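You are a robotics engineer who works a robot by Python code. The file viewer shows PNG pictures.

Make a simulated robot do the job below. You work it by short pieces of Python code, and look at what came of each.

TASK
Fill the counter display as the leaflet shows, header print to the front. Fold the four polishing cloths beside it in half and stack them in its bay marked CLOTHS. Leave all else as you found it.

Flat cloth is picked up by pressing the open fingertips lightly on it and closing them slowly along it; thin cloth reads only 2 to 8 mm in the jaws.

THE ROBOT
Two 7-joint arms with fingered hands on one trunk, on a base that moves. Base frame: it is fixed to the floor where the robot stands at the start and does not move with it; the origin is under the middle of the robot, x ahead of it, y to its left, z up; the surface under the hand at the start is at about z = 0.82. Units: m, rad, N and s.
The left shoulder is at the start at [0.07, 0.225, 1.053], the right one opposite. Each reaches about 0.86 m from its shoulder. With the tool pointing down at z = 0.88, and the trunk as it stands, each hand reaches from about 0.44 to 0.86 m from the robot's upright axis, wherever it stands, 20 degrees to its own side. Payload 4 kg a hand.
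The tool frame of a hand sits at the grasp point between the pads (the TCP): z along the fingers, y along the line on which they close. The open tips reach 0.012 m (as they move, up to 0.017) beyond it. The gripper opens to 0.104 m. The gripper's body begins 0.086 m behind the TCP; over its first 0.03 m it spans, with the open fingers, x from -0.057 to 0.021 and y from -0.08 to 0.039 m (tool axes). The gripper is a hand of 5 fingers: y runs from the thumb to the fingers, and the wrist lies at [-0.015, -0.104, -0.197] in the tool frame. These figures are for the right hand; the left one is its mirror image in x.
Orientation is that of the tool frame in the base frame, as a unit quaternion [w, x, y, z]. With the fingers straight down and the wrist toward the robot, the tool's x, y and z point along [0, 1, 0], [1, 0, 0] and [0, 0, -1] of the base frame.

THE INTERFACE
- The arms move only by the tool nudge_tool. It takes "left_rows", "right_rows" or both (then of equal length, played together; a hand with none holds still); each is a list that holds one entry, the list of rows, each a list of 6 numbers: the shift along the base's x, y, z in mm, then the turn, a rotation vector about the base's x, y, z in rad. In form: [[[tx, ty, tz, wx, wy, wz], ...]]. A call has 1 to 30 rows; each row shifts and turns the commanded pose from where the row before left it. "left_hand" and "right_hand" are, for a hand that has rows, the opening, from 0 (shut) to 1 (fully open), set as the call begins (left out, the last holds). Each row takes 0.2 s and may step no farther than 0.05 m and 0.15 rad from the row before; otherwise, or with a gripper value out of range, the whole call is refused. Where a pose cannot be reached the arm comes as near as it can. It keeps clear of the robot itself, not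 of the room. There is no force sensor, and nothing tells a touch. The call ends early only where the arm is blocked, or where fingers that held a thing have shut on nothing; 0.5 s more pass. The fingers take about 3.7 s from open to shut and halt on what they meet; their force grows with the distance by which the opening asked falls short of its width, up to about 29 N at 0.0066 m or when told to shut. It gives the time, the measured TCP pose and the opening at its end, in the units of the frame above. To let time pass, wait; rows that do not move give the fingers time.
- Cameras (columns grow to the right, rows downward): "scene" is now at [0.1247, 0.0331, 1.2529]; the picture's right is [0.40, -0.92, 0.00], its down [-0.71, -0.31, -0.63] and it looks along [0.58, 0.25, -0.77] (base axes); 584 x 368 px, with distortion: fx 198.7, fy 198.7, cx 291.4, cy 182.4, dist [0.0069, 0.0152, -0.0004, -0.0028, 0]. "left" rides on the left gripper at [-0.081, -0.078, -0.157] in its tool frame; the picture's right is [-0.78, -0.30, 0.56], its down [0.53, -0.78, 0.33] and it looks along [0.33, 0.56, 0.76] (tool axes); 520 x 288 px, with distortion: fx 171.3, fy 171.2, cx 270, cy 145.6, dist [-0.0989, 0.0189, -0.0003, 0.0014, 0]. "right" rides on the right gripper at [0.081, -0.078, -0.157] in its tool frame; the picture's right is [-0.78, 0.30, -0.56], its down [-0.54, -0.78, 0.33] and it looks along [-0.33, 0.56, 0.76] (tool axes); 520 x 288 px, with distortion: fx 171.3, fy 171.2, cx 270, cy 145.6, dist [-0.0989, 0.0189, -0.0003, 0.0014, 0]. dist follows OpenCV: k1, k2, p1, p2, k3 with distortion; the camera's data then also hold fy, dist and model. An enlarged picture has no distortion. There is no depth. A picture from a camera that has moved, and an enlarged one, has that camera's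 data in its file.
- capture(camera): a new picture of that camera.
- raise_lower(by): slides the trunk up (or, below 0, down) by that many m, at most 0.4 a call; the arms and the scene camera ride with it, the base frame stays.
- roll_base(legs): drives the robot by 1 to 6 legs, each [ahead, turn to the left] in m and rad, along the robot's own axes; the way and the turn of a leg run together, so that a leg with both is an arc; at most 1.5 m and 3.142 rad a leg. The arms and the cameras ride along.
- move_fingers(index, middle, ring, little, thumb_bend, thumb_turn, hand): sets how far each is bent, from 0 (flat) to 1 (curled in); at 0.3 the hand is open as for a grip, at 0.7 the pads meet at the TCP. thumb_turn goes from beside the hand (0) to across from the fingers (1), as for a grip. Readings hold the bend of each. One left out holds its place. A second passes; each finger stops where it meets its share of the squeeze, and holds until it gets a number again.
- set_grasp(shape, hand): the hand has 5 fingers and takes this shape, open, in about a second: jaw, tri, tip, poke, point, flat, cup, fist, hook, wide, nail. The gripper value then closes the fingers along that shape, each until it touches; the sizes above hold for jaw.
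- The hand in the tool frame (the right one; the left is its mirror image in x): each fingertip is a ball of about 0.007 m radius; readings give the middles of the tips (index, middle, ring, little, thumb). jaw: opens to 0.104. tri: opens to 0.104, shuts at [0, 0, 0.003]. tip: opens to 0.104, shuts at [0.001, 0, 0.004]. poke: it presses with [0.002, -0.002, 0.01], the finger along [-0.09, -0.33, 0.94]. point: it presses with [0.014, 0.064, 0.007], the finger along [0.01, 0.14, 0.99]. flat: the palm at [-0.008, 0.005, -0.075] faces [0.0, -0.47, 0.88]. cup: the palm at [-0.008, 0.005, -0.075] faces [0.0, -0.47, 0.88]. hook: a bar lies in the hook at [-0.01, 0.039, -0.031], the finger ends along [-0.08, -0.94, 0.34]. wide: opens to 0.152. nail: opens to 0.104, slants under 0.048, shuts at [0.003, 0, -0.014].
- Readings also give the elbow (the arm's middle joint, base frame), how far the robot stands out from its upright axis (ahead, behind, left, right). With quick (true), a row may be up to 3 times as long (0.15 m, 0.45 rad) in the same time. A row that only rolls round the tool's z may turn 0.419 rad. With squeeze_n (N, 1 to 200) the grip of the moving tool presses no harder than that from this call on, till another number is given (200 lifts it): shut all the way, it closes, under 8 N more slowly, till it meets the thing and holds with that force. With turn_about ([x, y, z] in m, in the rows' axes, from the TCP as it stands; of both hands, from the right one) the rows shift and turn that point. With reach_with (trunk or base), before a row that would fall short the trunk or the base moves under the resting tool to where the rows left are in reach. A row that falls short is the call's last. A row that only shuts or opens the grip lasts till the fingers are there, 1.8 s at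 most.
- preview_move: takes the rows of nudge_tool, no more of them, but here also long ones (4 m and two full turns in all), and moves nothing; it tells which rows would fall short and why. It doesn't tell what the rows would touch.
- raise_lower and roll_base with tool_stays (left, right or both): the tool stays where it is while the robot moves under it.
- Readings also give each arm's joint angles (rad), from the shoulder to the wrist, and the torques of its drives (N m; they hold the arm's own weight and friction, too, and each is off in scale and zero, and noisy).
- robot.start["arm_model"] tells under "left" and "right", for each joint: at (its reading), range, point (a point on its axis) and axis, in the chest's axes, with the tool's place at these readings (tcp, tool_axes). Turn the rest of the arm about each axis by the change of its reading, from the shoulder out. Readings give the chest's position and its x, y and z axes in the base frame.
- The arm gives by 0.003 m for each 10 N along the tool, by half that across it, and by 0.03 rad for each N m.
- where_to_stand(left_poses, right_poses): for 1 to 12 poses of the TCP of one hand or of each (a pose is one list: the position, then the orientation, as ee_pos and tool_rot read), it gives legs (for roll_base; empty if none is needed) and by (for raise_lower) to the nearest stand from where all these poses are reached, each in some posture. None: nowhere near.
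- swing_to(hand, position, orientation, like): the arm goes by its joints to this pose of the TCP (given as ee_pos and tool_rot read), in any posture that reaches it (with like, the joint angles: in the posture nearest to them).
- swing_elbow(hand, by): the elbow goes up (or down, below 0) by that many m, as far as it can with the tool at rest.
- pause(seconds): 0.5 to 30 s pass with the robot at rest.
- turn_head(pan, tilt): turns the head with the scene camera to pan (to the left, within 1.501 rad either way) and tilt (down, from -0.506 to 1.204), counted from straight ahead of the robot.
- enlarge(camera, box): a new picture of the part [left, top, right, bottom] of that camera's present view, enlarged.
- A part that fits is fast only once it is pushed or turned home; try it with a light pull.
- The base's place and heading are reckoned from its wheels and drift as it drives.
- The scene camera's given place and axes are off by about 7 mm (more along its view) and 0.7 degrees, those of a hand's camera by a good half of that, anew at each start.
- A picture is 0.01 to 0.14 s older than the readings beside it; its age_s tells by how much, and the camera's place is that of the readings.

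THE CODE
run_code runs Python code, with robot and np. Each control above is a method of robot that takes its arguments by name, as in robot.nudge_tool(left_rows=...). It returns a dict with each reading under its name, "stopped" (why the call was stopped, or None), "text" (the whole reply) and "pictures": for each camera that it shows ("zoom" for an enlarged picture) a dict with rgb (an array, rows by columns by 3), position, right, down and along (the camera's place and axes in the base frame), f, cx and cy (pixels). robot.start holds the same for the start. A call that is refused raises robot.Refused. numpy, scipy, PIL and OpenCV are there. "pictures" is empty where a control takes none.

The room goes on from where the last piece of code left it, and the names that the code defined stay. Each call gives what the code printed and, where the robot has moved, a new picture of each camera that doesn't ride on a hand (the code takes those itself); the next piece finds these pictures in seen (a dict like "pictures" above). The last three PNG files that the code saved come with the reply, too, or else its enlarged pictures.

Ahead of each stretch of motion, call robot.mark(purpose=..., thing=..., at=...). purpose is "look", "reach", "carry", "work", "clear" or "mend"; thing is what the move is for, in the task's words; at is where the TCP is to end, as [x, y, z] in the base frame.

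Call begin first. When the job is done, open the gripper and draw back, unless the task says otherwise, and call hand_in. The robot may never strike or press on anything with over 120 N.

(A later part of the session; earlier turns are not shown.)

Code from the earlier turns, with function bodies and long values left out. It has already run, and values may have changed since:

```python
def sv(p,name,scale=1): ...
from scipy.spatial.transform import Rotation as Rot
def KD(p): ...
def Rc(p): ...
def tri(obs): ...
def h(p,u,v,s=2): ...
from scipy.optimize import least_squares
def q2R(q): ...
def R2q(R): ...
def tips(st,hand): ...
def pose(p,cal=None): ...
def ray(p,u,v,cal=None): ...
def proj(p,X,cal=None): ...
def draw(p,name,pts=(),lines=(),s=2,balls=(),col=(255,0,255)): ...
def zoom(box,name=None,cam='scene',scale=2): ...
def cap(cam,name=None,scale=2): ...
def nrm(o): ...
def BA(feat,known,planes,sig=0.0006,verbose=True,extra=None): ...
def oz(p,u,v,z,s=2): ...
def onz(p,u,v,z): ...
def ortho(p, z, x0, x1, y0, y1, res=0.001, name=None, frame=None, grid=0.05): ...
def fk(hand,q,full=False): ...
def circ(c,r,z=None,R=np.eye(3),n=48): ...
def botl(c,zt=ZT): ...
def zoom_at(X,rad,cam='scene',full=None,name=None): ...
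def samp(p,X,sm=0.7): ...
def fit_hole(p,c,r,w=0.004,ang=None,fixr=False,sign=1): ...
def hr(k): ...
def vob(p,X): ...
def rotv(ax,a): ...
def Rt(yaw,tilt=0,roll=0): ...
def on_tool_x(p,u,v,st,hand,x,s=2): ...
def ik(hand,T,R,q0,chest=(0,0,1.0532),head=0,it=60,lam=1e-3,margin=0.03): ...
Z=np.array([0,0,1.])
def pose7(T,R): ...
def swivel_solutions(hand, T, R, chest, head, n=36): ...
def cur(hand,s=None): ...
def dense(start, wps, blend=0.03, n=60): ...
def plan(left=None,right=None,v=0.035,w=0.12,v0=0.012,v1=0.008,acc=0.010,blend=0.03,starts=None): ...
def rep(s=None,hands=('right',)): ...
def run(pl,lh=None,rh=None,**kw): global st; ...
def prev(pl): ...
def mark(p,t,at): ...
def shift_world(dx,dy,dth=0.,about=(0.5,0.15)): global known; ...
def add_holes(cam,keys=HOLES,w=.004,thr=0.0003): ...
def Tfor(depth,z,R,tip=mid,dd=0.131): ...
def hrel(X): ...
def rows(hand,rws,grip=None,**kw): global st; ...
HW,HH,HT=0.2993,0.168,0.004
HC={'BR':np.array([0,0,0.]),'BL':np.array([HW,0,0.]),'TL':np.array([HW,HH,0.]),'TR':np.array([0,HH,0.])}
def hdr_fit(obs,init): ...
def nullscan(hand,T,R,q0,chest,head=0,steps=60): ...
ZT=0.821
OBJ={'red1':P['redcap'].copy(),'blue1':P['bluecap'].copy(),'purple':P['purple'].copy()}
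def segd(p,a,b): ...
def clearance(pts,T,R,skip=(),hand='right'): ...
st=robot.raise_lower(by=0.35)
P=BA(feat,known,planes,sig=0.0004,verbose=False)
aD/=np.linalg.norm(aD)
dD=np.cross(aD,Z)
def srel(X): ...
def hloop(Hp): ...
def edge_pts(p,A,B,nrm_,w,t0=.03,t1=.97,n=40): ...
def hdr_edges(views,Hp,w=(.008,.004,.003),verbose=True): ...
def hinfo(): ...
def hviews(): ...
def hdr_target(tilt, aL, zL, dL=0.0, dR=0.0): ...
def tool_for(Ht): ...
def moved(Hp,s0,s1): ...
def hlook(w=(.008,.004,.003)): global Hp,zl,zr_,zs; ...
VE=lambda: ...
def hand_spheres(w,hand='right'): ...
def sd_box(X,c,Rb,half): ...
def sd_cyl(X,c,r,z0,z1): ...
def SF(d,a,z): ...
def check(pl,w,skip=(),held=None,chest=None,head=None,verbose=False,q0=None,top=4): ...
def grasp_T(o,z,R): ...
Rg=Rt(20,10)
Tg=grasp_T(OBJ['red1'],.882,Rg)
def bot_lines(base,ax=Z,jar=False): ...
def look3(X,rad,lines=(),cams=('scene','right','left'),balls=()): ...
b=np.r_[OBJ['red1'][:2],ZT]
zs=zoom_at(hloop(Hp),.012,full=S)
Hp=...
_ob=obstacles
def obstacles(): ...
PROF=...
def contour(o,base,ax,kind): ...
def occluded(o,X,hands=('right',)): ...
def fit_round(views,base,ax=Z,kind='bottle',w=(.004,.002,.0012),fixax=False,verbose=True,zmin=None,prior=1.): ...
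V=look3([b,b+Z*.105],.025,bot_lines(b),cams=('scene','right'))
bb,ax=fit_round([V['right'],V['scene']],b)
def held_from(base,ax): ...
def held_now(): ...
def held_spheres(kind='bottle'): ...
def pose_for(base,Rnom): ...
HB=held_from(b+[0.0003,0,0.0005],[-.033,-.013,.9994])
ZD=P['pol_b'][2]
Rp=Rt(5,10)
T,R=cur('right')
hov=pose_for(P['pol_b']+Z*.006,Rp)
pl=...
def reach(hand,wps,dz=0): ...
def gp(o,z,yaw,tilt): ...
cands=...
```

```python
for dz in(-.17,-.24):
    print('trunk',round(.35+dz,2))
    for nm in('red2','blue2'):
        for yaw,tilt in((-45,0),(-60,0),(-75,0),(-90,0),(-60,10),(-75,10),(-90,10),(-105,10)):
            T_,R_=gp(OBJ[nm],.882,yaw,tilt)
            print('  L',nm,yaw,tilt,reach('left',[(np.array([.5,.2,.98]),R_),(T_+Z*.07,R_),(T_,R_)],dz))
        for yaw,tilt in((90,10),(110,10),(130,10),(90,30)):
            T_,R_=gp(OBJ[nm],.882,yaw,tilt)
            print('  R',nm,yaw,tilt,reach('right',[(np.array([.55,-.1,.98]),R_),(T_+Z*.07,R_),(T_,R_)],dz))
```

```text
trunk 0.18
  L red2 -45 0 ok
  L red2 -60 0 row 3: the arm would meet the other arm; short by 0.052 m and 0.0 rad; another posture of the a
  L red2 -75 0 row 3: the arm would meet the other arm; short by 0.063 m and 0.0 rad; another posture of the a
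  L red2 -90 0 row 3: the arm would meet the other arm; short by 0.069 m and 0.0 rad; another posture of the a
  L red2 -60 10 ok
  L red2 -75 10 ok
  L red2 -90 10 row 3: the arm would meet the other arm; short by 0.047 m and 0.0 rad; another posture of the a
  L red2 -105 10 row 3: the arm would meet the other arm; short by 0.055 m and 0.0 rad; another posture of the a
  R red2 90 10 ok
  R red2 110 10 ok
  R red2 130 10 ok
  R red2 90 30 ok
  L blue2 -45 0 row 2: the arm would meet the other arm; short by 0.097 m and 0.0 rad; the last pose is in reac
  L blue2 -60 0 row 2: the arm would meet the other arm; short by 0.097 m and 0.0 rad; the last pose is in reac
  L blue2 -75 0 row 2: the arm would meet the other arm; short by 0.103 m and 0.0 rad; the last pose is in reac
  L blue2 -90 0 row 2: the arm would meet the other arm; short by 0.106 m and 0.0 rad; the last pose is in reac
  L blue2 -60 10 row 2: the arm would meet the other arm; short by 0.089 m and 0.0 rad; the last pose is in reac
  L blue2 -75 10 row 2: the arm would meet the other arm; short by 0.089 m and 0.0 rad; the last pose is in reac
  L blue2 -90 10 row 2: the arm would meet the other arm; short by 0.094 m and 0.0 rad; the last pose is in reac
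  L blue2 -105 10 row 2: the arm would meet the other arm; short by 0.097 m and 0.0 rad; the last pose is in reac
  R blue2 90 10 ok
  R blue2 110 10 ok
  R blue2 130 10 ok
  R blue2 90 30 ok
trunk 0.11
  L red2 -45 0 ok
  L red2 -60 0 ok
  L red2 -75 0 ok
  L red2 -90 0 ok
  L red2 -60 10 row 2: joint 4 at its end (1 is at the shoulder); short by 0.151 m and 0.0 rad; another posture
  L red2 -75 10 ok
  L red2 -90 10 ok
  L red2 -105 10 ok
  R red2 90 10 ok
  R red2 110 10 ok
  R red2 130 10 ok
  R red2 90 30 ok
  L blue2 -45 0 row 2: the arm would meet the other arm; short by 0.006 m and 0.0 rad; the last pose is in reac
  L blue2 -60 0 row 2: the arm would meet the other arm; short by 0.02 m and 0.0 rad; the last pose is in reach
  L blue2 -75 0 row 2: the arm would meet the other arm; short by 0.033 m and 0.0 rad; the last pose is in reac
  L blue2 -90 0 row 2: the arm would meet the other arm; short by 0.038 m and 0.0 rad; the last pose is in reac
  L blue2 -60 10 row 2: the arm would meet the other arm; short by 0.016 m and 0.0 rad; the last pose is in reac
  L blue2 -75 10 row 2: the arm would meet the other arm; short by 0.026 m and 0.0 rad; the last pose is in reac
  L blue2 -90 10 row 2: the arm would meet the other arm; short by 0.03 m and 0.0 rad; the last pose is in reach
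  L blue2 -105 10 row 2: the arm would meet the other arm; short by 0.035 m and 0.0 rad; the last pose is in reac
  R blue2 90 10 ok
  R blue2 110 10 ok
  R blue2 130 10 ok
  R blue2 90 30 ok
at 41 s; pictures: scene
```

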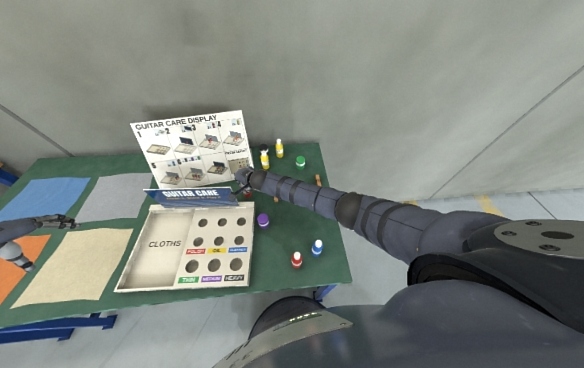

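```python
T,R=cur('right')
up=pose_for(SF(-.08,.1365,.885+.24),Rp)
pl=plan(right=[(T+Z*.03,R),pose_for(SF(.06,-.03,1.06),Rg),up],blend=.1,v=.04)
check(pl,.028,held=held_spheres(),top=4); r=prev(pl)
if 'every row is in reach' in r['text']:
    mark('carry','red bottle (guitar polish)',pose_for(SF(-.0708,.1365,.829),Rp)[0])
    run(pl); rep()
    st=robot.raise_lower(by=-0.24,tool_stays='left'); rep(hands=('left','right')); print(st['right_fingertips'])
    b,ax=held_now()
    V=look3([b+Z*.1,P['pol_b']],.025,bot_lines(b,ax)+[circ(P['pol_b'],.018)])
```

```text
right n 14 ik err 0.0001 q end [ 1.01 -0.32 -1.05  1.33  0.07 -1.66  1.02] elbow [ 0.42 -0.1   1.25]
[(0.037, 'r', 'header', 0, 76), (0.037, 'r', 'rail', 0, 48), (0.061, 'r', 'deck', 0, 48), (0.078, 'r', 'leaflet', 0, 'arm/held13')]
every row is in reach
right fingertips at the last pose, as now bent (base frame): [[0.648, 0.202, 1.188], [0.653, 0.186, 1.189], [0.647, 0.169, 1.192], [0.649, 0.154, 1.204], [0.609, 0.193, 1.184]]
right rows 14 err mm [-0.2 -0.1  0.1] deg [-0.47 -0.01  0.27]
right tcp [0.6302 0.195  1.1893] w 0.0257 elbow [0.448, -0.129, 1.298] q [1.21, -0.241, -1.274, 1.33, 0.36, -1.618, 1.236]
t 44.3 stopped None chest [0.0812, 0.0002, 1.4037] base [0.0797, 0.0038, 0.002]
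left tcp [0.62   0.5203 1.0206] w 0.1037 elbow [0.265, 0.528, 1.096] q [0.883, 1.185, -0.361, 1.267, 1.573, -1.517, -0.693]
right tcp [0.6303 0.1946 0.9496] w 0.0271 elbow [0.449, -0.129, 1.058] q [1.211, -0.237, -1.276, 1.332, 0.361, -1.616, 1.236]
t 48.3 stopped None chest [0.0811, 0.0003, 1.1639] base [0.0797, 0.0038, 0.002]
[[0.0061, 0.018, 0.0047], [-0.0122, 0.0204, 0.0042], [-0.0274, 0.0125, 0.0002], [-0.0416, 0.016, -0.0121], [-0.0003, -0.0215, 0.0022]]
at 48 s; pictures: scene, a.png, b.png, c.png
```

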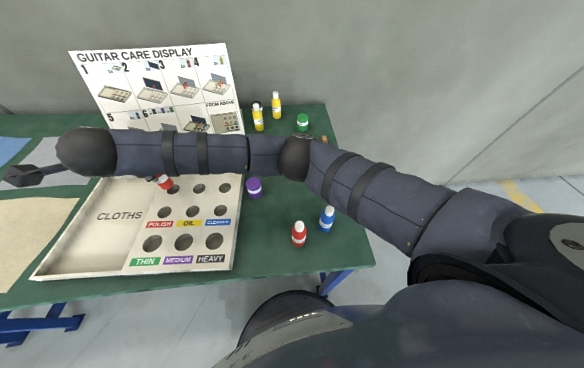

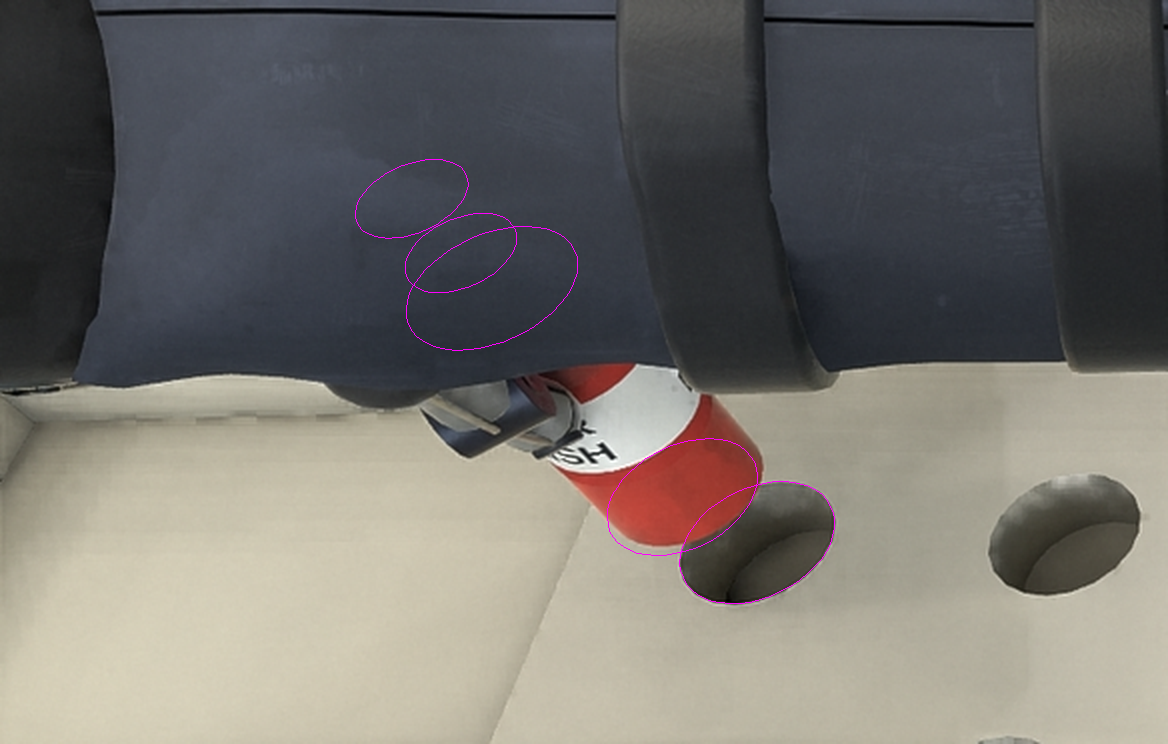

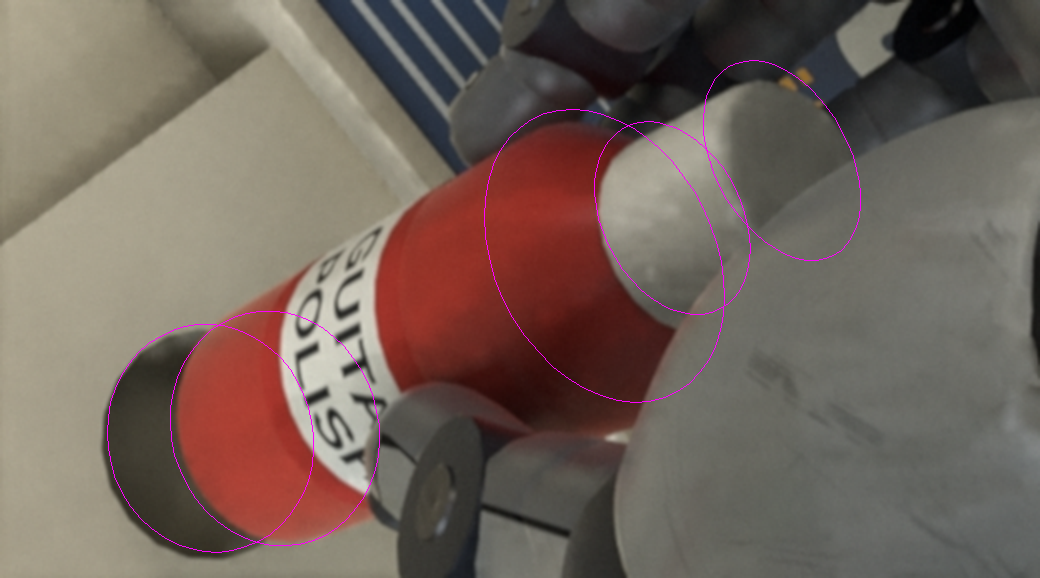

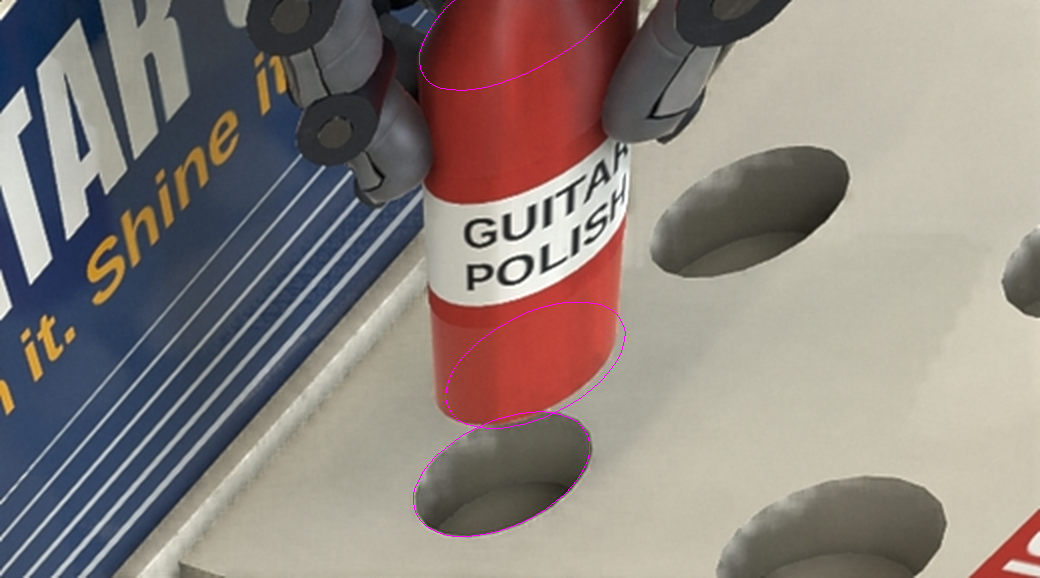

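```python
def in_round(o,X,base,ax,r,hgt):
    # does the sight line from o to X pass through the cylinder?
    t=np.linspace(0.5,1,200)[None,:,None]; Q=o+(X-o)[:,None]*t-base; zz=Q@ax; rr=np.linalg.norm(Q-zz[...,None]*ax,axis=2)
    return ((zz>-.002)&(zz<hgt)&(rr<r)).any(1)
def anchor(p,k,base=None,ax=Z,kind='bottle',verbose=True):
    o=pose(p)[0]; t=np.linspace(0,2*np.pi,90,endpoint=False); X=P[k]+hr(k)*np.c_[np.cos(t),np.sin(t),0*t]
    ok=~occluded(o,X)
    if base is not None: ok&=~in_round(o,X,base,ax,.0185 if kind=='bottle' else .022,.1 if kind=='bottle' else .058)
    uv=proj(p,X); H,W=p['rgb'].shape[:2]; ok&=(uv[:,0]>8)&(uv[:,0]<W-8)&(uv[:,1]>8)&(uv[:,1]<H-8)
    if ok.sum()<20: print(p['cam'],'hole hidden'); return False
    c,r,e=fit_hole(p,P[k],.018 if hr(k)<.02 else .022,w=.003,ang=t[ok],fixr=True)
    good=e<.00025 and np.linalg.norm(c-P[k])<.003
    if verbose: print(p['cam'],'hole off mm',np.round((c-P[k])[:2]*1000,2),'n',ok.sum(),'e',round(e*1000,2),good)
    if good: p['position']=np.array(p['position'])-(c-P[k])
    return good
for p in V.values(): anchor(p,'pol_b',b,ax)
b1,ax1=fit_round([V['right'],V['left'],V['scene']],b,ax); print((b1-b)*1000,ax1,(b1-P['pol_b'])*1000)
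b2,ax2=fit_round([V['right']],b,ax); print((b2-b)*1000,ax2)
for p,n in zip(V.values(),('a.png','b.png','c.png')): draw(p,n,lines=bot_lines(b1,ax1)+[circ(P['pol_b'],.018)])
```

```text
scene hole off mm [0.07 0.08] n 65 e 0.05 True
right hole off mm [-1.25  0.19] n 42 e 0.05 True
left hole off mm [-0.31 -0.2 ] n 70 e 0.05 True
right {'far0': (7, -0.2), 'near0': (15, -0.29), 'near1': (13, -0.08), 's0+': (4, -0.17), 's0-': (20, 0.23), 's1-': (5, -0.14)}
left {'near0': (15, 0.06), 's0+': (13, -0.1), 's0-': (17, 0.12)}
scene {'near0': (15, -0.04), 's0+': (11, -0.1), 's0-': (10, -0.08)}
[ 2.7734 -0.8502 -0.3268] [-0.0304  0.0002  0.9995] [-5.8335  1.2211 31.5371]
right {'far0': (7, -0.0), 'near0': (15, -0.0), 'near1': (13, 0.02), 's0+': (5, 0.03), 's0-': (22, 0.01), 's1-': (5, -0.08)}
[ 1.6862 -0.0394  1.5536] [-0.0374  0.0021  0.9993]
at 48 s; pictures: a.png, b.png, c.png
```

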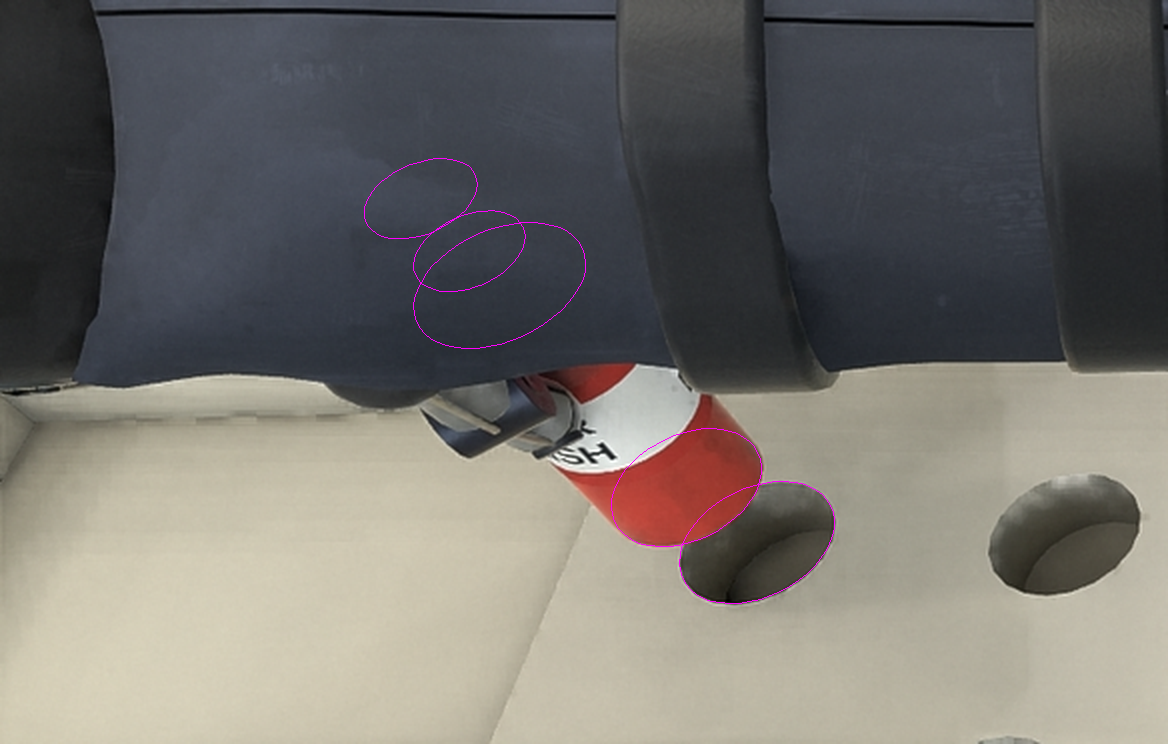

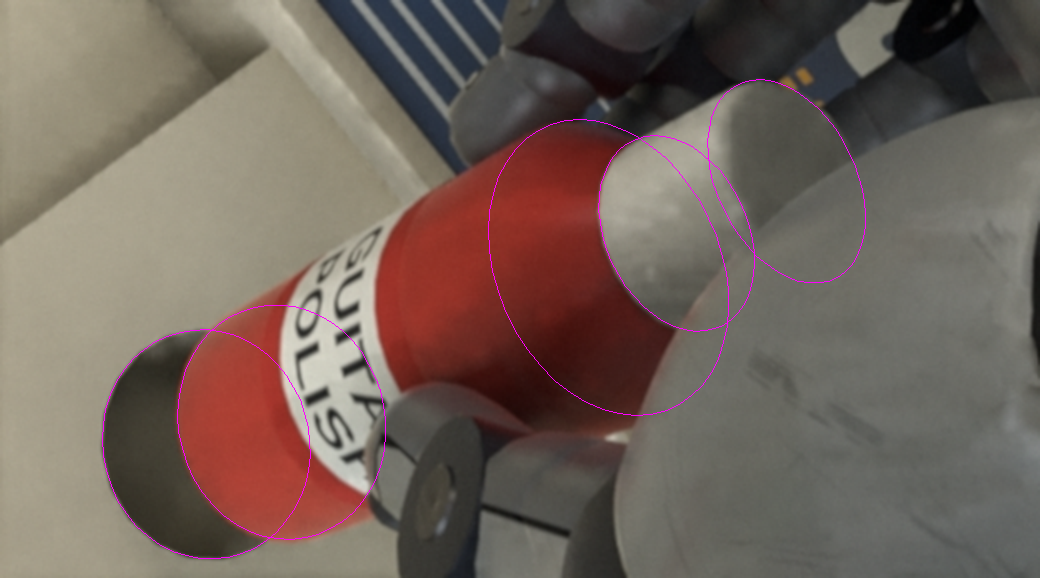

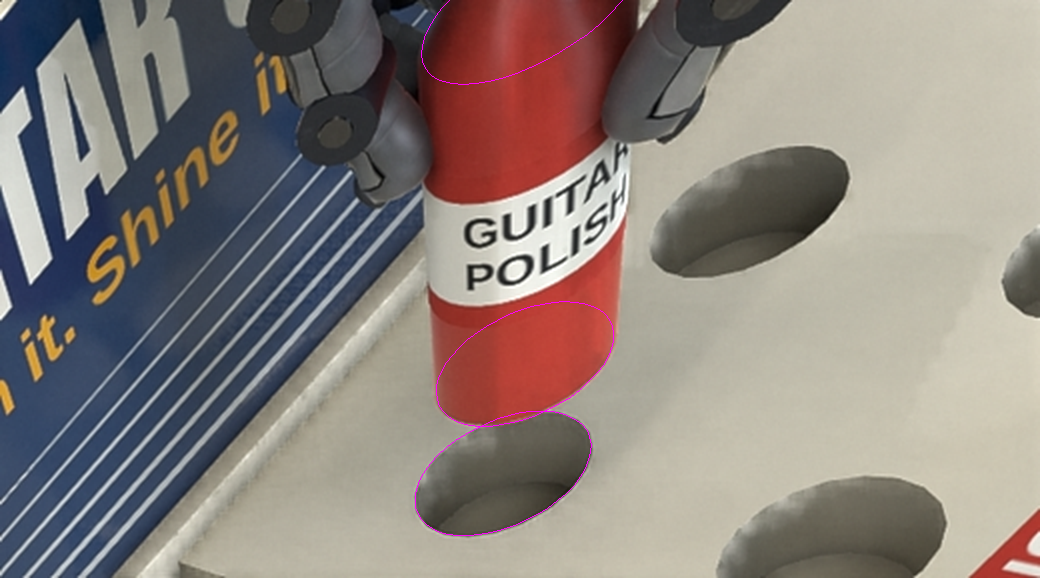

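```python
def measure(k,kind='bottle',cams=('scene','right','left'),verbose=False,w=(.004,.002,.0012)):
    global HB,V
    b,ax=held_now(); V={}
    for cam in cams:
        full=cap(cam); o,Rcam=pose(full); uv=proj(full,[b,P[k]]); H,W=full['rgb'].shape[:2]
        if uv.min()<4 or uv[:,0].max()>W-4 or uv[:,1].max()>H-4: continue
        p=zoom_at([b+ax*(.1 if kind=='bottle' else .055),P[k]],.025,cam,full)
        if anchor(p,k,b,ax,kind,verbose) or cam=='right': V[cam]=p
    b1,ax1=fit_round(list(V.values()),b,ax,kind,verbose=verbose,w=w)
    print('views',list(V),'foot-hole mm',np.round((b1-P[k])*1000,1),'tilt deg',np.round(np.degrees(ax1[:2]),1),'change',np.round((b1-b)*1000,1))
    HB=held_from(b1,ax1); return b1,ax1
def show(k,b,ax,kind='bottle'):
    for p,n in zip(V.values(),('a.png','b.png','c.png')): draw(p,n,lines=bot_lines(b,ax,kind=='jar')+[circ(P[k],hr(k))])
HB=held_from(b1,ax1)
pl=plan(right=[pose_for(P['pol_b']+Z*.016,Rp),pose_for(P['pol_b']+Z*.004,Rp)],v=.012,v0=.006,v1=.004,acc=.003,blend=.008)
run(pl); b,ax=measure('pol_b',verbose=True); show('pol_b',b,ax)
if np.linalg.norm((b-P['pol_b'])[:2])<.0015:
    pl=plan(right=[pose_for(P['pol_b']+Z*.001,Rp),pose_for(P['pol_b']-Z*.024,Rp)],v=.007,v0=.003,v1=.003,acc=.002,blend=.002)
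    run(pl); rep(); b,ax=held_now(); V=look3([b+Z*.1,P['pol_b']],.025,bot_lines(b,ax)+[circ(P['pol_b'],.018)])
```

```text
right rows 4 err mm [ 0.2  0.5 -0.3] deg [-0.05 -0.12 -0.22]
scene hole off mm [-0.12  0.04] n 39 e 0.1 True
right hole off mm [-1.33  0.48] n 23 e 0.05 True
left hole off mm [-0.14 -0.22] n 35 e 0.05 True
scene {'near0': (15, 0.1), 's0+': (14, -0.1), 's0-': (10, -0.05)}
right {'far0': (7, -0.11), 'near0': (15, -0.12), 'near1': (13, -0.17), 's0+': (4, -0.38), 's0-': (24, 0.21), 's1-': (5, -0.27)}
left {'far0': (3, -0.36), 'near0': (15, 0.02), 'near1': (15, -0.04), 's0+': (13, -0.12), 's0-': (17, 0.13), 's1+': (4, 0.22), 's1-': (5, 0.11)}
views ['scene', 'right', 'left'] foot-hole mm [ 0.2 -1.2  3.4] tilt deg [0.2 0.8] change [-0.1 -1.7 -0.3]
right rows 6 err mm [-0.   0.2  2.1] deg [ 0.38  0.13 -0.13]
right tcp [0.6379 0.1944 0.8966] w 0.0264 elbow [0.459, -0.141, 1.081] q [1.309, -0.201, -1.524, 1.264, 0.552, -1.429, 1.426]
t 51.1 stopped None chest [0.0803, 0.0001, 1.1632] base [0.0797, 0.0038, 0.002]
at 51 s; pictures: scene, a.png, b.png, c.png
```

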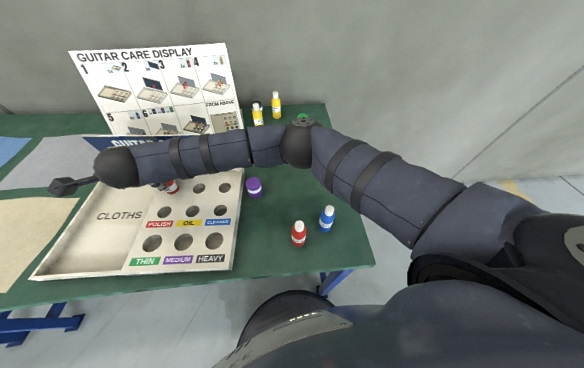

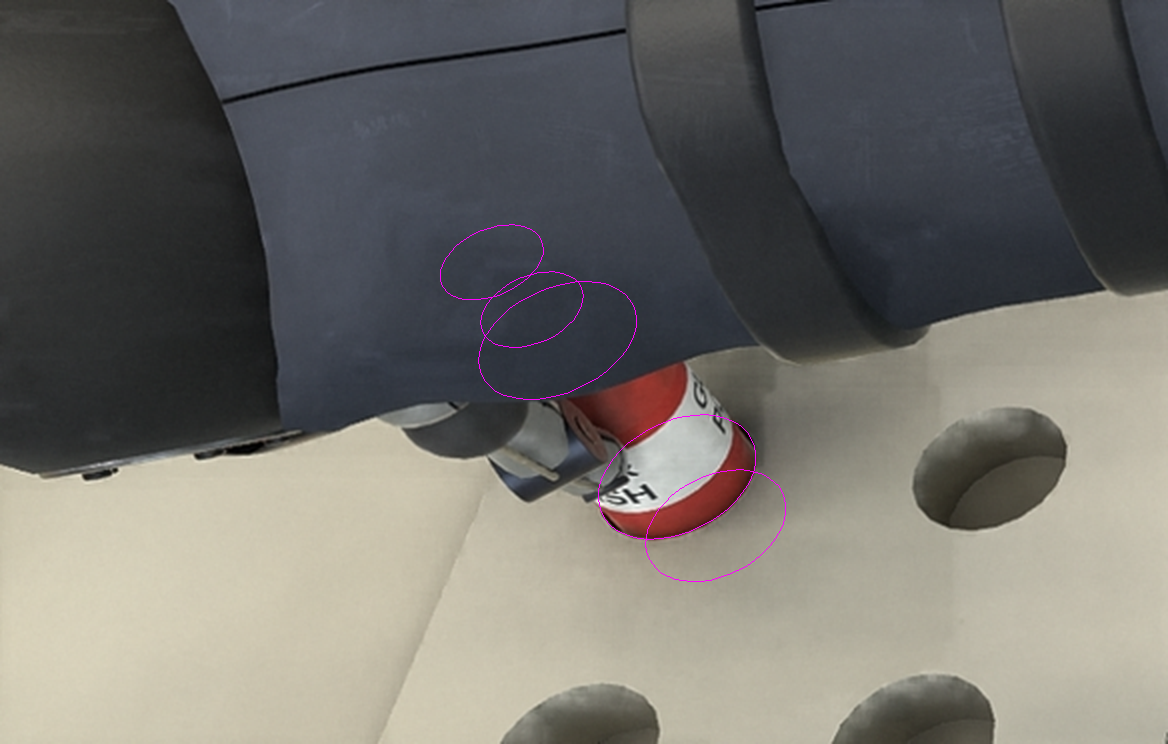

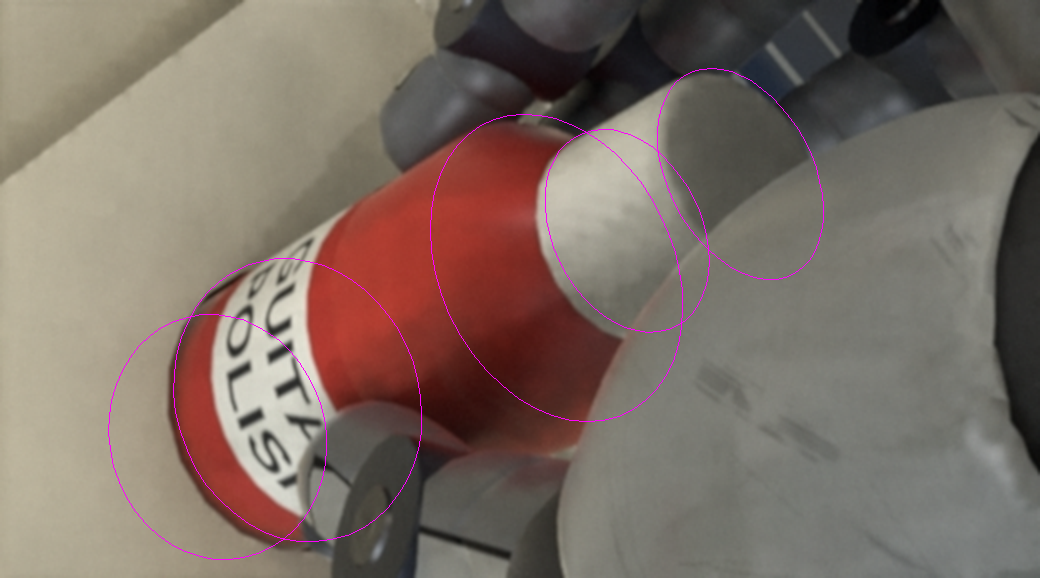

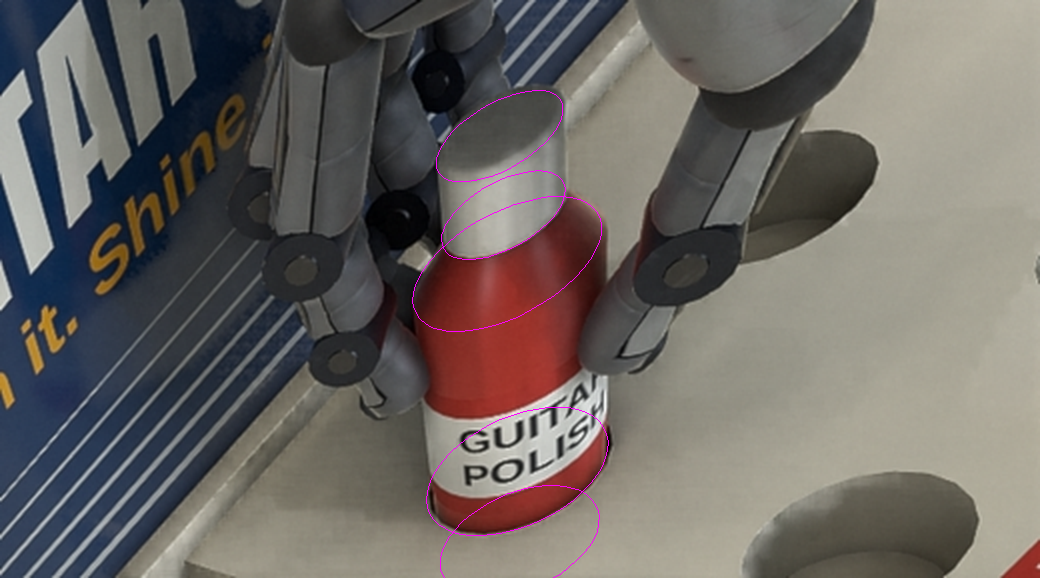

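```python
ZH=P['pol_b'][2]-.022
def placed(name,k,jar=False): OBJ[name]=np.r_[P[k][:2],ZH+(.057 if jar else .105)]
placed('red1','pol_b')
for nm in('red2','blue2','blue1','yel1','yel2'):
    S=cap('scene'); b=np.r_[OBJ[nm][:2],ZT]; p=zoom_at([b,b+Z*.105],.02,full=S); bb,ax=fit_round([p],b,fixax=True,verbose=False); 
    o=pose(p)[0]; c=bb+Z*.06; c2=o+(c-o)*(ZT+.06-o[2])/(c[2]-o[2]); print(nm,np.round((bb-b)*1000,1),np.round((c2-b)[:2]*1000,1))
def lead_in(pl,n=3):
    for x in pl.values():
        x['rows']=np.r_[np.zeros((n,6)),x['rows']]; x['T']=np.r_[np.repeat(x['T'][:1],n,0),x['T']]; x['R']=np.r_[np.repeat(x['R'][:1],n,0),x['R']]
    return pl
T,R=cur('right')
Tg,Rg=gp(OBJ['red2'],.882,78,3)
pl=lead_in(plan(right=[(T+Z*.075-dD*.003,R),(Tg+Z*.10,Rg),(Tg,Rg)],v1=.006,acc=.008,blend=.045,v=.04))
check(pl,(.03,.052),top=6,verbose=True); prev(pl)
```

```text
red2 [-1.8  1.5  5.3] [0.1 0.6]
blue2 [-2.1  2.4  5.8] [0.1 0.3]
blue1 [ 2.4  0.5 -4. ] [-0.3  2.7]
yel1 [-15.2   2.7  10.7] [-0.4  0.2]
yel2 [ 0.7 -0.2 -0.5] [0.  0.1]
0 [0.638 0.194 0.897] [ 1.31 -0.2  -1.52  1.26  0.55 -1.43  1.43] 0.0 [ 0.46 -0.14  1.08]
1 [0.638 0.194 0.897] [ 1.31 -0.2  -1.52  1.26  0.55 -1.43  1.43] 0.0 [ 0.46 -0.14  1.08]
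2 [0.638 0.194 0.897] [ 1.31 -0.2  -1.52  1.26  0.55 -1.43  1.43] 0.0 [ 0.46 -0.14  1.08]
3 [0.638 0.194 0.897] [ 1.31 -0.2  -1.52  1.26  0.55 -1.43  1.43] 0.0 [ 0.46 -0.14  1.08]
4 [0.637 0.195 0.912] [ 1.33 -0.2  -1.5   1.28  0.57 -1.45  1.42] 0.0 [ 0.46 -0.14  1.09]
5 [0.636 0.195 0.936] [ 1.37 -0.2  -1.47  1.29  0.6  -1.49  1.4 ] 0.0 [ 0.46 -0.14  1.1 ]
6 [0.629 0.189 0.964] [ 1.41 -0.18 -1.44  1.35  0.63 -1.54  1.39] 0.0 [ 0.47 -0.15  1.11]
7 [0.611 0.168 0.973] [ 1.41 -0.08 -1.42  1.53  0.67 -1.54  1.33] 0.0001 [ 0.47 -0.18  1.11]
8 [0.586 0.141 0.974] [ 1.4   0.05 -1.42  1.72  0.7  -1.52  1.28] 0.0001 [ 0.48 -0.22  1.11]
9 [0.562 0.114 0.976] [ 1.39  0.16 -1.41  1.88  0.74 -1.49  1.22] 0.0001 [ 0.47 -0.26  1.11]
10 [0.537 0.086 0.977] [ 1.38  0.27 -1.39  2.02  0.79 -1.45  1.14] 0.0001 [ 0.47 -0.3   1.11]
11 [0.513 0.059 0.978] [ 1.37  0.39 -1.38  2.15  0.85 -1.4   1.05] 0.0001 [ 0.46 -0.33  1.11]
12 [0.489 0.031 0.98 ] [ 1.37  0.5  -1.36  2.26  0.92 -1.33  0.95] 0.0002 [ 0.44 -0.37  1.11]
13 [0.464 0.004 0.981] [ 1.36  0.62 -1.34  2.36  1.01 -1.26  0.83] 0.0002 [ 0.42 -0.4   1.11]
14 [ 0.44  -0.023  0.982] [ 1.36  0.75 -1.32  2.44  1.12 -1.18  0.68] 0.0 [ 0.4  -0.44  1.11]
15 [ 0.416 -0.05   0.984] [ 1.36  0.88 -1.3   2.48  1.26 -1.11  0.49] 0.005 [ 0.37 -0.47  1.12]
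16 [ 0.392 -0.077  0.984] [ 1.35  0.99 -1.27  2.48  1.47 -1.06  0.22] 0.0173 [ 0.34 -0.49  1.13]
17 [ 0.376 -0.095  0.97 ] [ 1.29  1.08 -1.27  2.48  1.56 -1.02  0.  ] 0.0226 [ 0.32 -0.51  1.12]
18 [ 0.371 -0.101  0.938] [ 1.19  1.11 -1.31  2.48  1.47 -0.96 -0.05] 0.0249 [ 0.3  -0.51  1.11]
19 [ 0.371 -0.101  0.913] [ 1.11  1.12 -1.35  2.48  1.36 -0.91 -0.06] 0.0208 [ 0.3  -0.51  1.1 ]
20 [ 0.371 -0.101  0.896] [ 1.06  1.12 -1.38  2.48  1.28 -0.88 -0.05] 0.0166 [ 0.29 -0.51  1.09]
21 [ 0.371 -0.101  0.886] [ 1.03  1.12 -1.39  2.48  1.24 -0.87 -0.05] 0.0138 [ 0.29 -0.51  1.08]
right n 21 ik err 0.0249 q end [ 1.03  1.12 -1.39  2.48  1.24 -0.87 -0.05] elbow [ 0.29 -0.51  1.08]
[(-0.002, 'r', 'red1', 0, 48), (0.009, 'r', 'header', 4, 32), (0.009, 'r', 'red2', 21, 48), (0.023, 'r', 'blue2', 21, 56), (0.028, 'r', 'deck', 3, 48), (0.036, 'r', 'rail', 3, 24)]
right hand would fall short: row 16, 17, 18 (row 16: joint 4 at its end (1 is at the shoulder); short by 0.032 m and 0.105 rad; the last pose is in reach with the trunk moved by 0.05 m; with reach_with the robot looks for a place from which the rows are in reach)
right fingertips at the last pose, as now bent (base frame): [[0.368, -0.083, 0.881], [0.386, -0.085, 0.882], [0.4, -0.095, 0.885], [0.415, -0.095, 0.897], [0.367, -0.123, 0.88]]
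at 51 s; pictures: scene, 363_zoom.png, 365_zoom.png, 367_zoom.png
```

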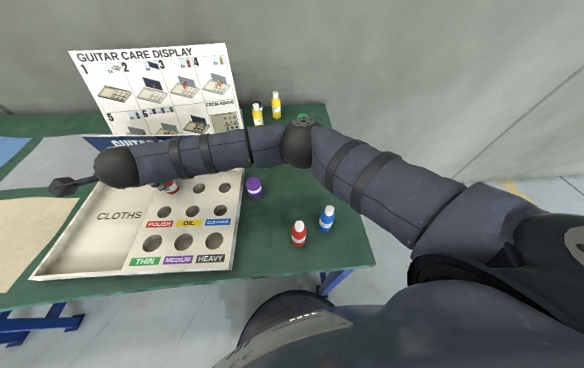

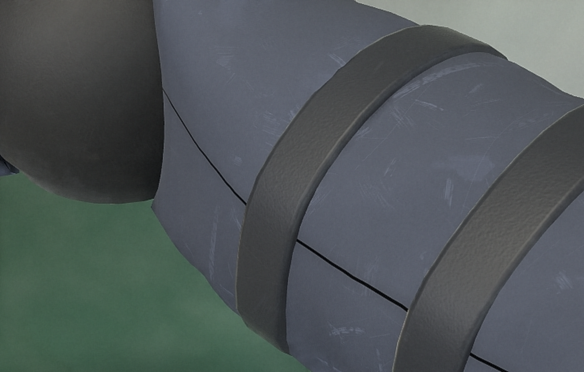

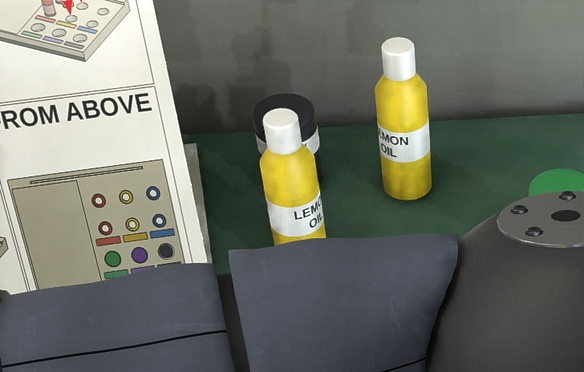

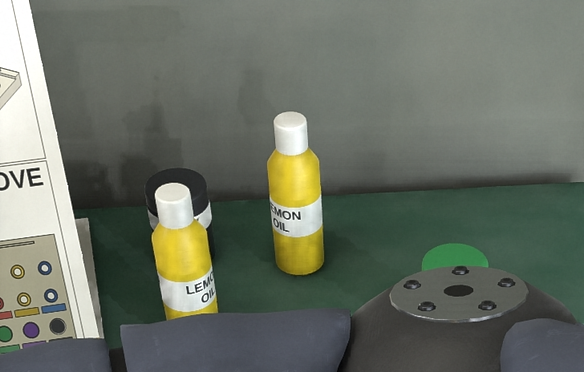

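```python
def gp(o,z,yaw,tilt,roll=0): R=Rt(yaw,tilt,roll); return grasp_T(o,z,R),R
T,R=cur('right')
for yaw,roll in((90,0),(96,0),(88,5),(85,8)):
    Tg,Rg=gp(OBJ['red2'],.882,yaw,3,roll)
    pl=lead_in(plan(right=[(T+Z*.075-dD*.003,R),(Tg+Z*.085,Rg),(Tg,Rg)],v1=.006,acc=.008,blend=.035,v=.04))
    print(yaw,roll); check(pl,(.03,.052),top=4); print(robot.preview_move(right_rows=[pl['right']['rows'].tolist()])['text'][:150])
    Tp,Rp=gp(P['pol_f'],.893,72,3,roll); check(plan(right=[(Tp,Rp)],starts={'right':(Tp+Z*.08,Rp)}),.05)
```

```text
90 0
right n 23 ik err 0.0054 q end [ 1.13  1.12 -1.47  2.46  1.41 -0.86 -0.3 ] elbow [ 0.3  -0.51  1.1 ]
[(-0.002, 'r', 'red1', 0, 48), (0.009, 'r', 'header', 4, 32), (0.009, 'r', 'red2', 23, 48), (0.019, 'r', 'blue2', 23, 56)]
every row is in reach
right fingertips at the last pose, as now bent (base frame): [[0.364, -0.084, 0.882], [0.382, -0.082, 0.883], [0.397, -0.089, 0.
right n 5 ik err 0.0002 q end [ 1.37 -0.01 -1.55  1.39  1.25 -0.87  0.19] elbow [ 0.47 -0.2   1.1 ]
[(0.023, 'r', 'red1', 5, 36), (0.03, 'r', 'deck', 5, 48), (0.081, 'r', 'header', 4, 69), (0.098, 'r', 'rail', 5, 36)]
96 0
right n 23 ik err 0.0002 q end [ 1.14  1.09 -1.46  2.43  1.52 -0.89 -0.46] elbow [ 0.3  -0.51  1.09]
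[(-0.002, 'r', 'red1', 0, 48), (0.009, 'r', 'header', 4, 32), (0.009, 'r', 'red2', 23, 48), (0.017, 'r', 'blue2', 23, 56)]
every row is in reach
right fingertips at the last pose, as now bent (base frame): [[0.363, -0.085, 0.882], [0.38, -0.081, 0.883], [0.396, -0.087, 0.8
right n 5 ik err 0.0002 q end [ 1.37 -0.01 -1.55  1.39  1.25 -0.87  0.19] elbow [ 0.47 -0.2   1.1 ]
[(0.023, 'r', 'red1', 5, 36), (0.03, 'r', 'deck', 5, 48), (0.081, 'r', 'header', 4, 69), (0.098, 'r', 'rail', 5, 36)]
88 5
right n 22 ik err 0.0002 q end [ 1.09  1.1  -1.41  2.42  1.5  -0.9  -0.31] elbow [ 0.3  -0.51  1.09]
[(-0.002, 'r', 'red1', 0, 48), (0.008, 'r', 'red2', 22, 4), (0.009, 'r', 'header', 4, 32), (0.018, 'r', 'blue2', 22, 56)]
every row is in reach
right fingertips at the last pose, as now bent (base frame): [[0.365, -0.084, 0.882], [0.383, -0.082, 0.882], [0.398, -0.09, 0.8
right n 5 ik err 0.0002 q end [ 1.34 -0.01 -1.51  1.34  1.35 -0.87  0.1 ] elbow [ 0.47 -0.2   1.09]
[(0.022, 'r', 'red1', 5, 38), (0.03, 'r', 'deck', 5, 48), (0.071, 'r', 'header', 5, 71), (0.095, 'r', 'rail', 5, 36)]
85 8
right n 22 ik err 0.0002 q end [ 1.06  1.1  -1.38  2.4   1.53 -0.91 -0.27] elbow [ 0.3  -0.51  1.08]
[(-0.002, 'r', 'red1', 0, 48), (0.008, 'r', 'red2', 22, 4), (0.009, 'r', 'header', 4, 32), (0.017, 'r', 'blue2', 22, 56)]
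every row is in reach
right fingertips at the last pose, as now bent (base frame): [[0.366, -0.083, 0.882], [0.384, -0.083, 0.881], [0.399, -0.091, 0.
right n 5 ik err 0.0002 q end [ 1.33 -0.01 -1.49  1.3   1.42 -0.88  0.05] elbow [ 0.47 -0.2   1.08]
[(0.021, 'r', 'red1', 5, 39), (0.03, 'r', 'deck', 5, 48), (0.064, 'r', 'header', 5, 71), (0.093, 'r', 'rail', 5, 36)]
at 51 s; pictures: scene
```

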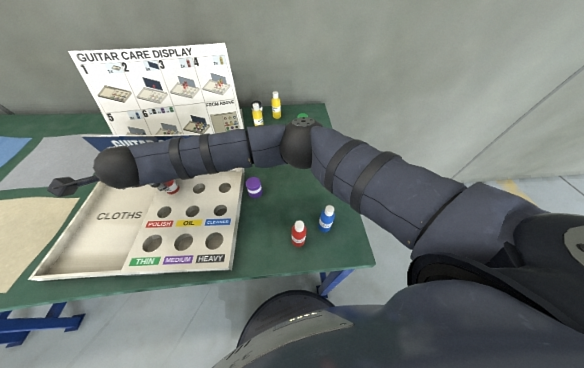

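```python
def go_grasp(name,label,Tg,Rg,via=(),w=.053,kind='bottle',rise=.075,app=.085,release=True,dry=False,prevlabel=None):
    global V
    T,R=cur('right')
    pl=plan(right=[(T+Z*rise-dD*.003,R)]+list(via)+[(Tg+Z*app,Rg),(Tg,Rg)],v1=.006,acc=.008,blend=.035,v=.04)
    check(lead_in({'right':dict(pl['right'])}),(.03 if kind=='bottle' else .038,w),top=5)
    t=robot.preview_move(right_rows=[pl['right']['rows'][:30].tolist()])['text'].split('\n')[0]; print(t)
    if dry or not t.startswith('every'): return False
    if release:
        mark('clear',prevlabel or label,T+Z*rise); rows('right',[np.zeros(6)],grip=w/.104)
    mark('reach',label,Tg); run(pl,rh=w/.104); rep()
    b=np.r_[OBJ[name][:2],ZT]; hgt=.105 if kind=='bottle' else .057
    V=look3([b,b+Z*hgt],.025,bot_lines(b,jar=kind=='jar'),cams=('scene','right'))
    return True
Tg,Rg=gp(OBJ['red2'],.882,88,3,5)
go_grasp('red2','red bottle (guitar polish)',Tg,Rg)
```

```text
right n 22 ik err 0.0002 q end [ 1.09  1.1  -1.41  2.42  1.5  -0.9  -0.31] elbow [ 0.3  -0.51  1.09]
[(-0.002, 'r', 'red1', 0, 48), (0.009, 'r', 'header', 5, 32), (0.009, 'r', 'red2', 22, 4), (0.017, 'r', 'blue2', 22, 56), (0.028, 'r', 'deck', 3, 48)]
every row is in reach
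right rows 19 err mm [-0.7 -0.6 -1.6] deg [ 0.02 -0.02  0.15]
right tcp [ 0.3702 -0.102   0.8846] w 0.0523 elbow [0.3, -0.512, 1.094] q [1.122, 1.107, -1.459, 2.421, 1.504, -0.874, -0.311]
t 56.6 stopped None chest [0.081, -0.0001, 1.1634] base [0.0797, 0.0038, 0.002]
at 57 s; pictures: scene, a.png, b.png
```

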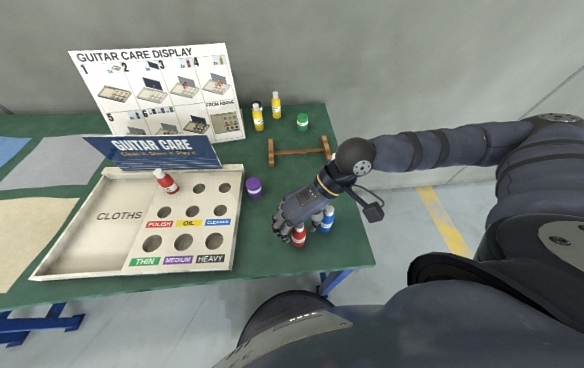

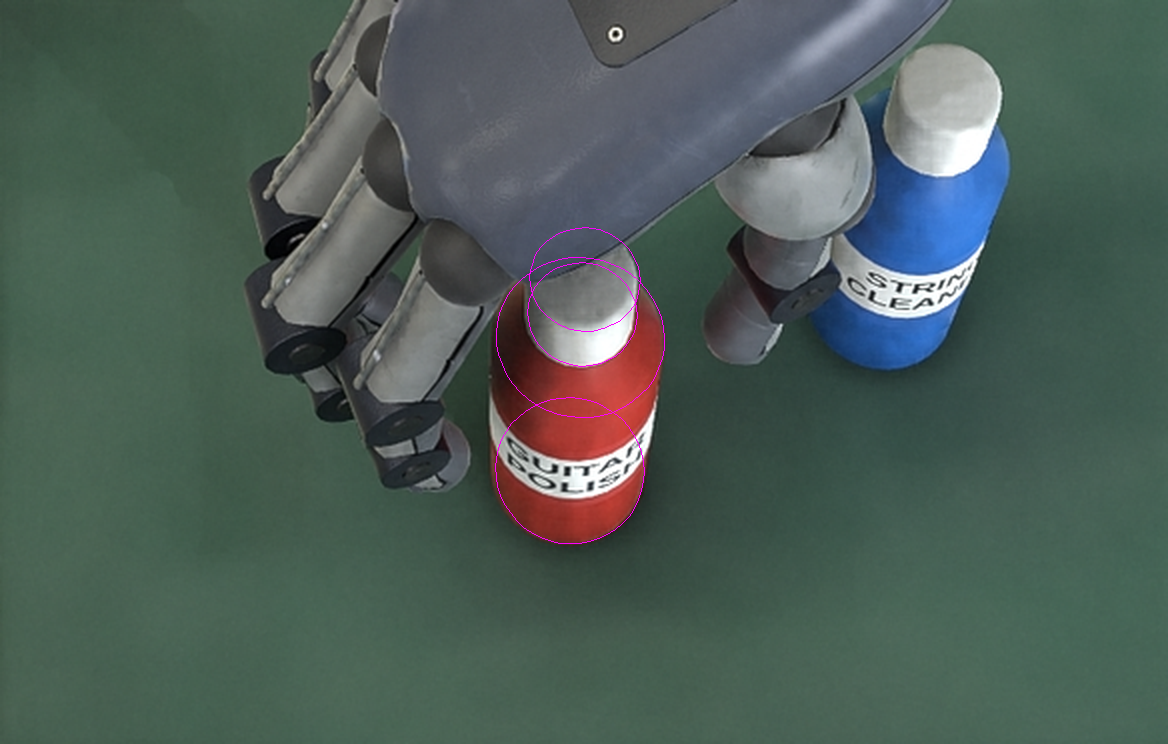

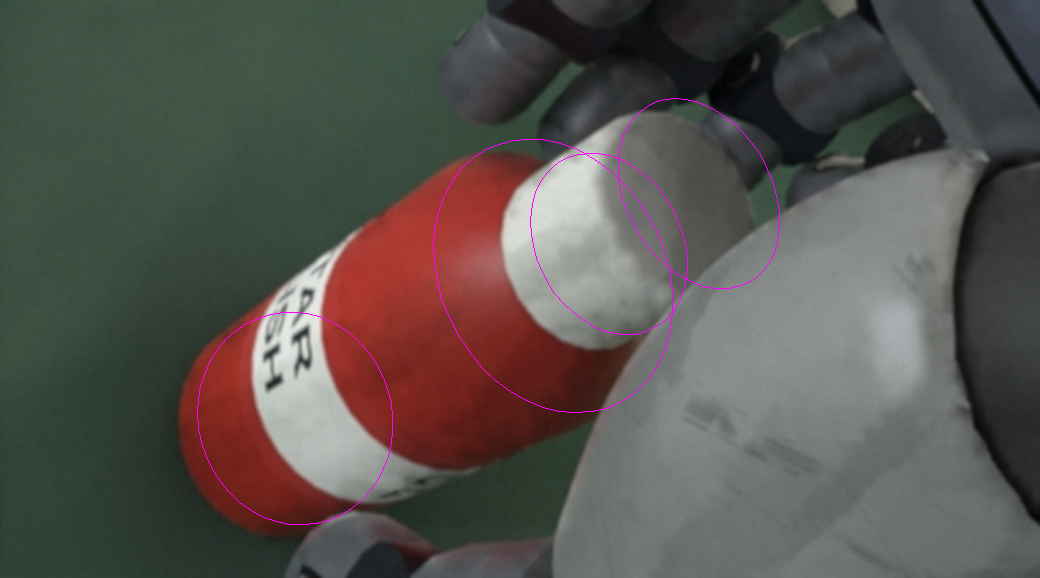

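```python
b=np.r_[OBJ['red2'][:2],ZT]
bb,ax=fit_round([V['right'],V['scene']],b,fixax=True,w=(.006,.003,.0015)); print((bb-b)*1000)
T,R=cur('right'); print('axis in tool',R.T@(np.r_[bb[:2],.882]-T))
bb2,ax=fit_round([V['right']],bb,fixax=True,w=(.003,.0015)); print((bb2-b)*1000)
draw(V['right'],'a.png',lines=bot_lines(bb),balls=[(t,.0075) for t in tips(st,'right')]); draw(V['scene'],'b.png',lines=bot_lines(bb),balls=[(t,.0075) for t in tips(st,'right')])
```

```text
right {'far0': (8, 0.08), 'near0': (7, -0.71), 'near1': (11, -0.4), 's0+': (10, -0.54), 's0-': (24, 0.07), 's1+': (5, 0.2), 's1-': (4, -0.61)}
scene {'far0': (3, -0.11), 'near0': (15, 0.01), 'near1': (15, 0.1), 's0+': (24, -0.25), 's0-': (23, 0.18), 's1+': (5, 0.18)}
[-0.7151  1.0259  2.4373]
axis in tool [-0.0023  0.0017  0.0025]
right {'far0': (10, 0.05), 'near0': (8, -0.09), 'near1': (11, 0.35), 's0+': (14, -0.03), 's0-': (24, -0.05), 's1+': (3, 0.93), 's1-': (5, -0.37)}
[-3.7496 -3.8808  7.025 ]
at 57 s; pictures: a.png, b.png
```

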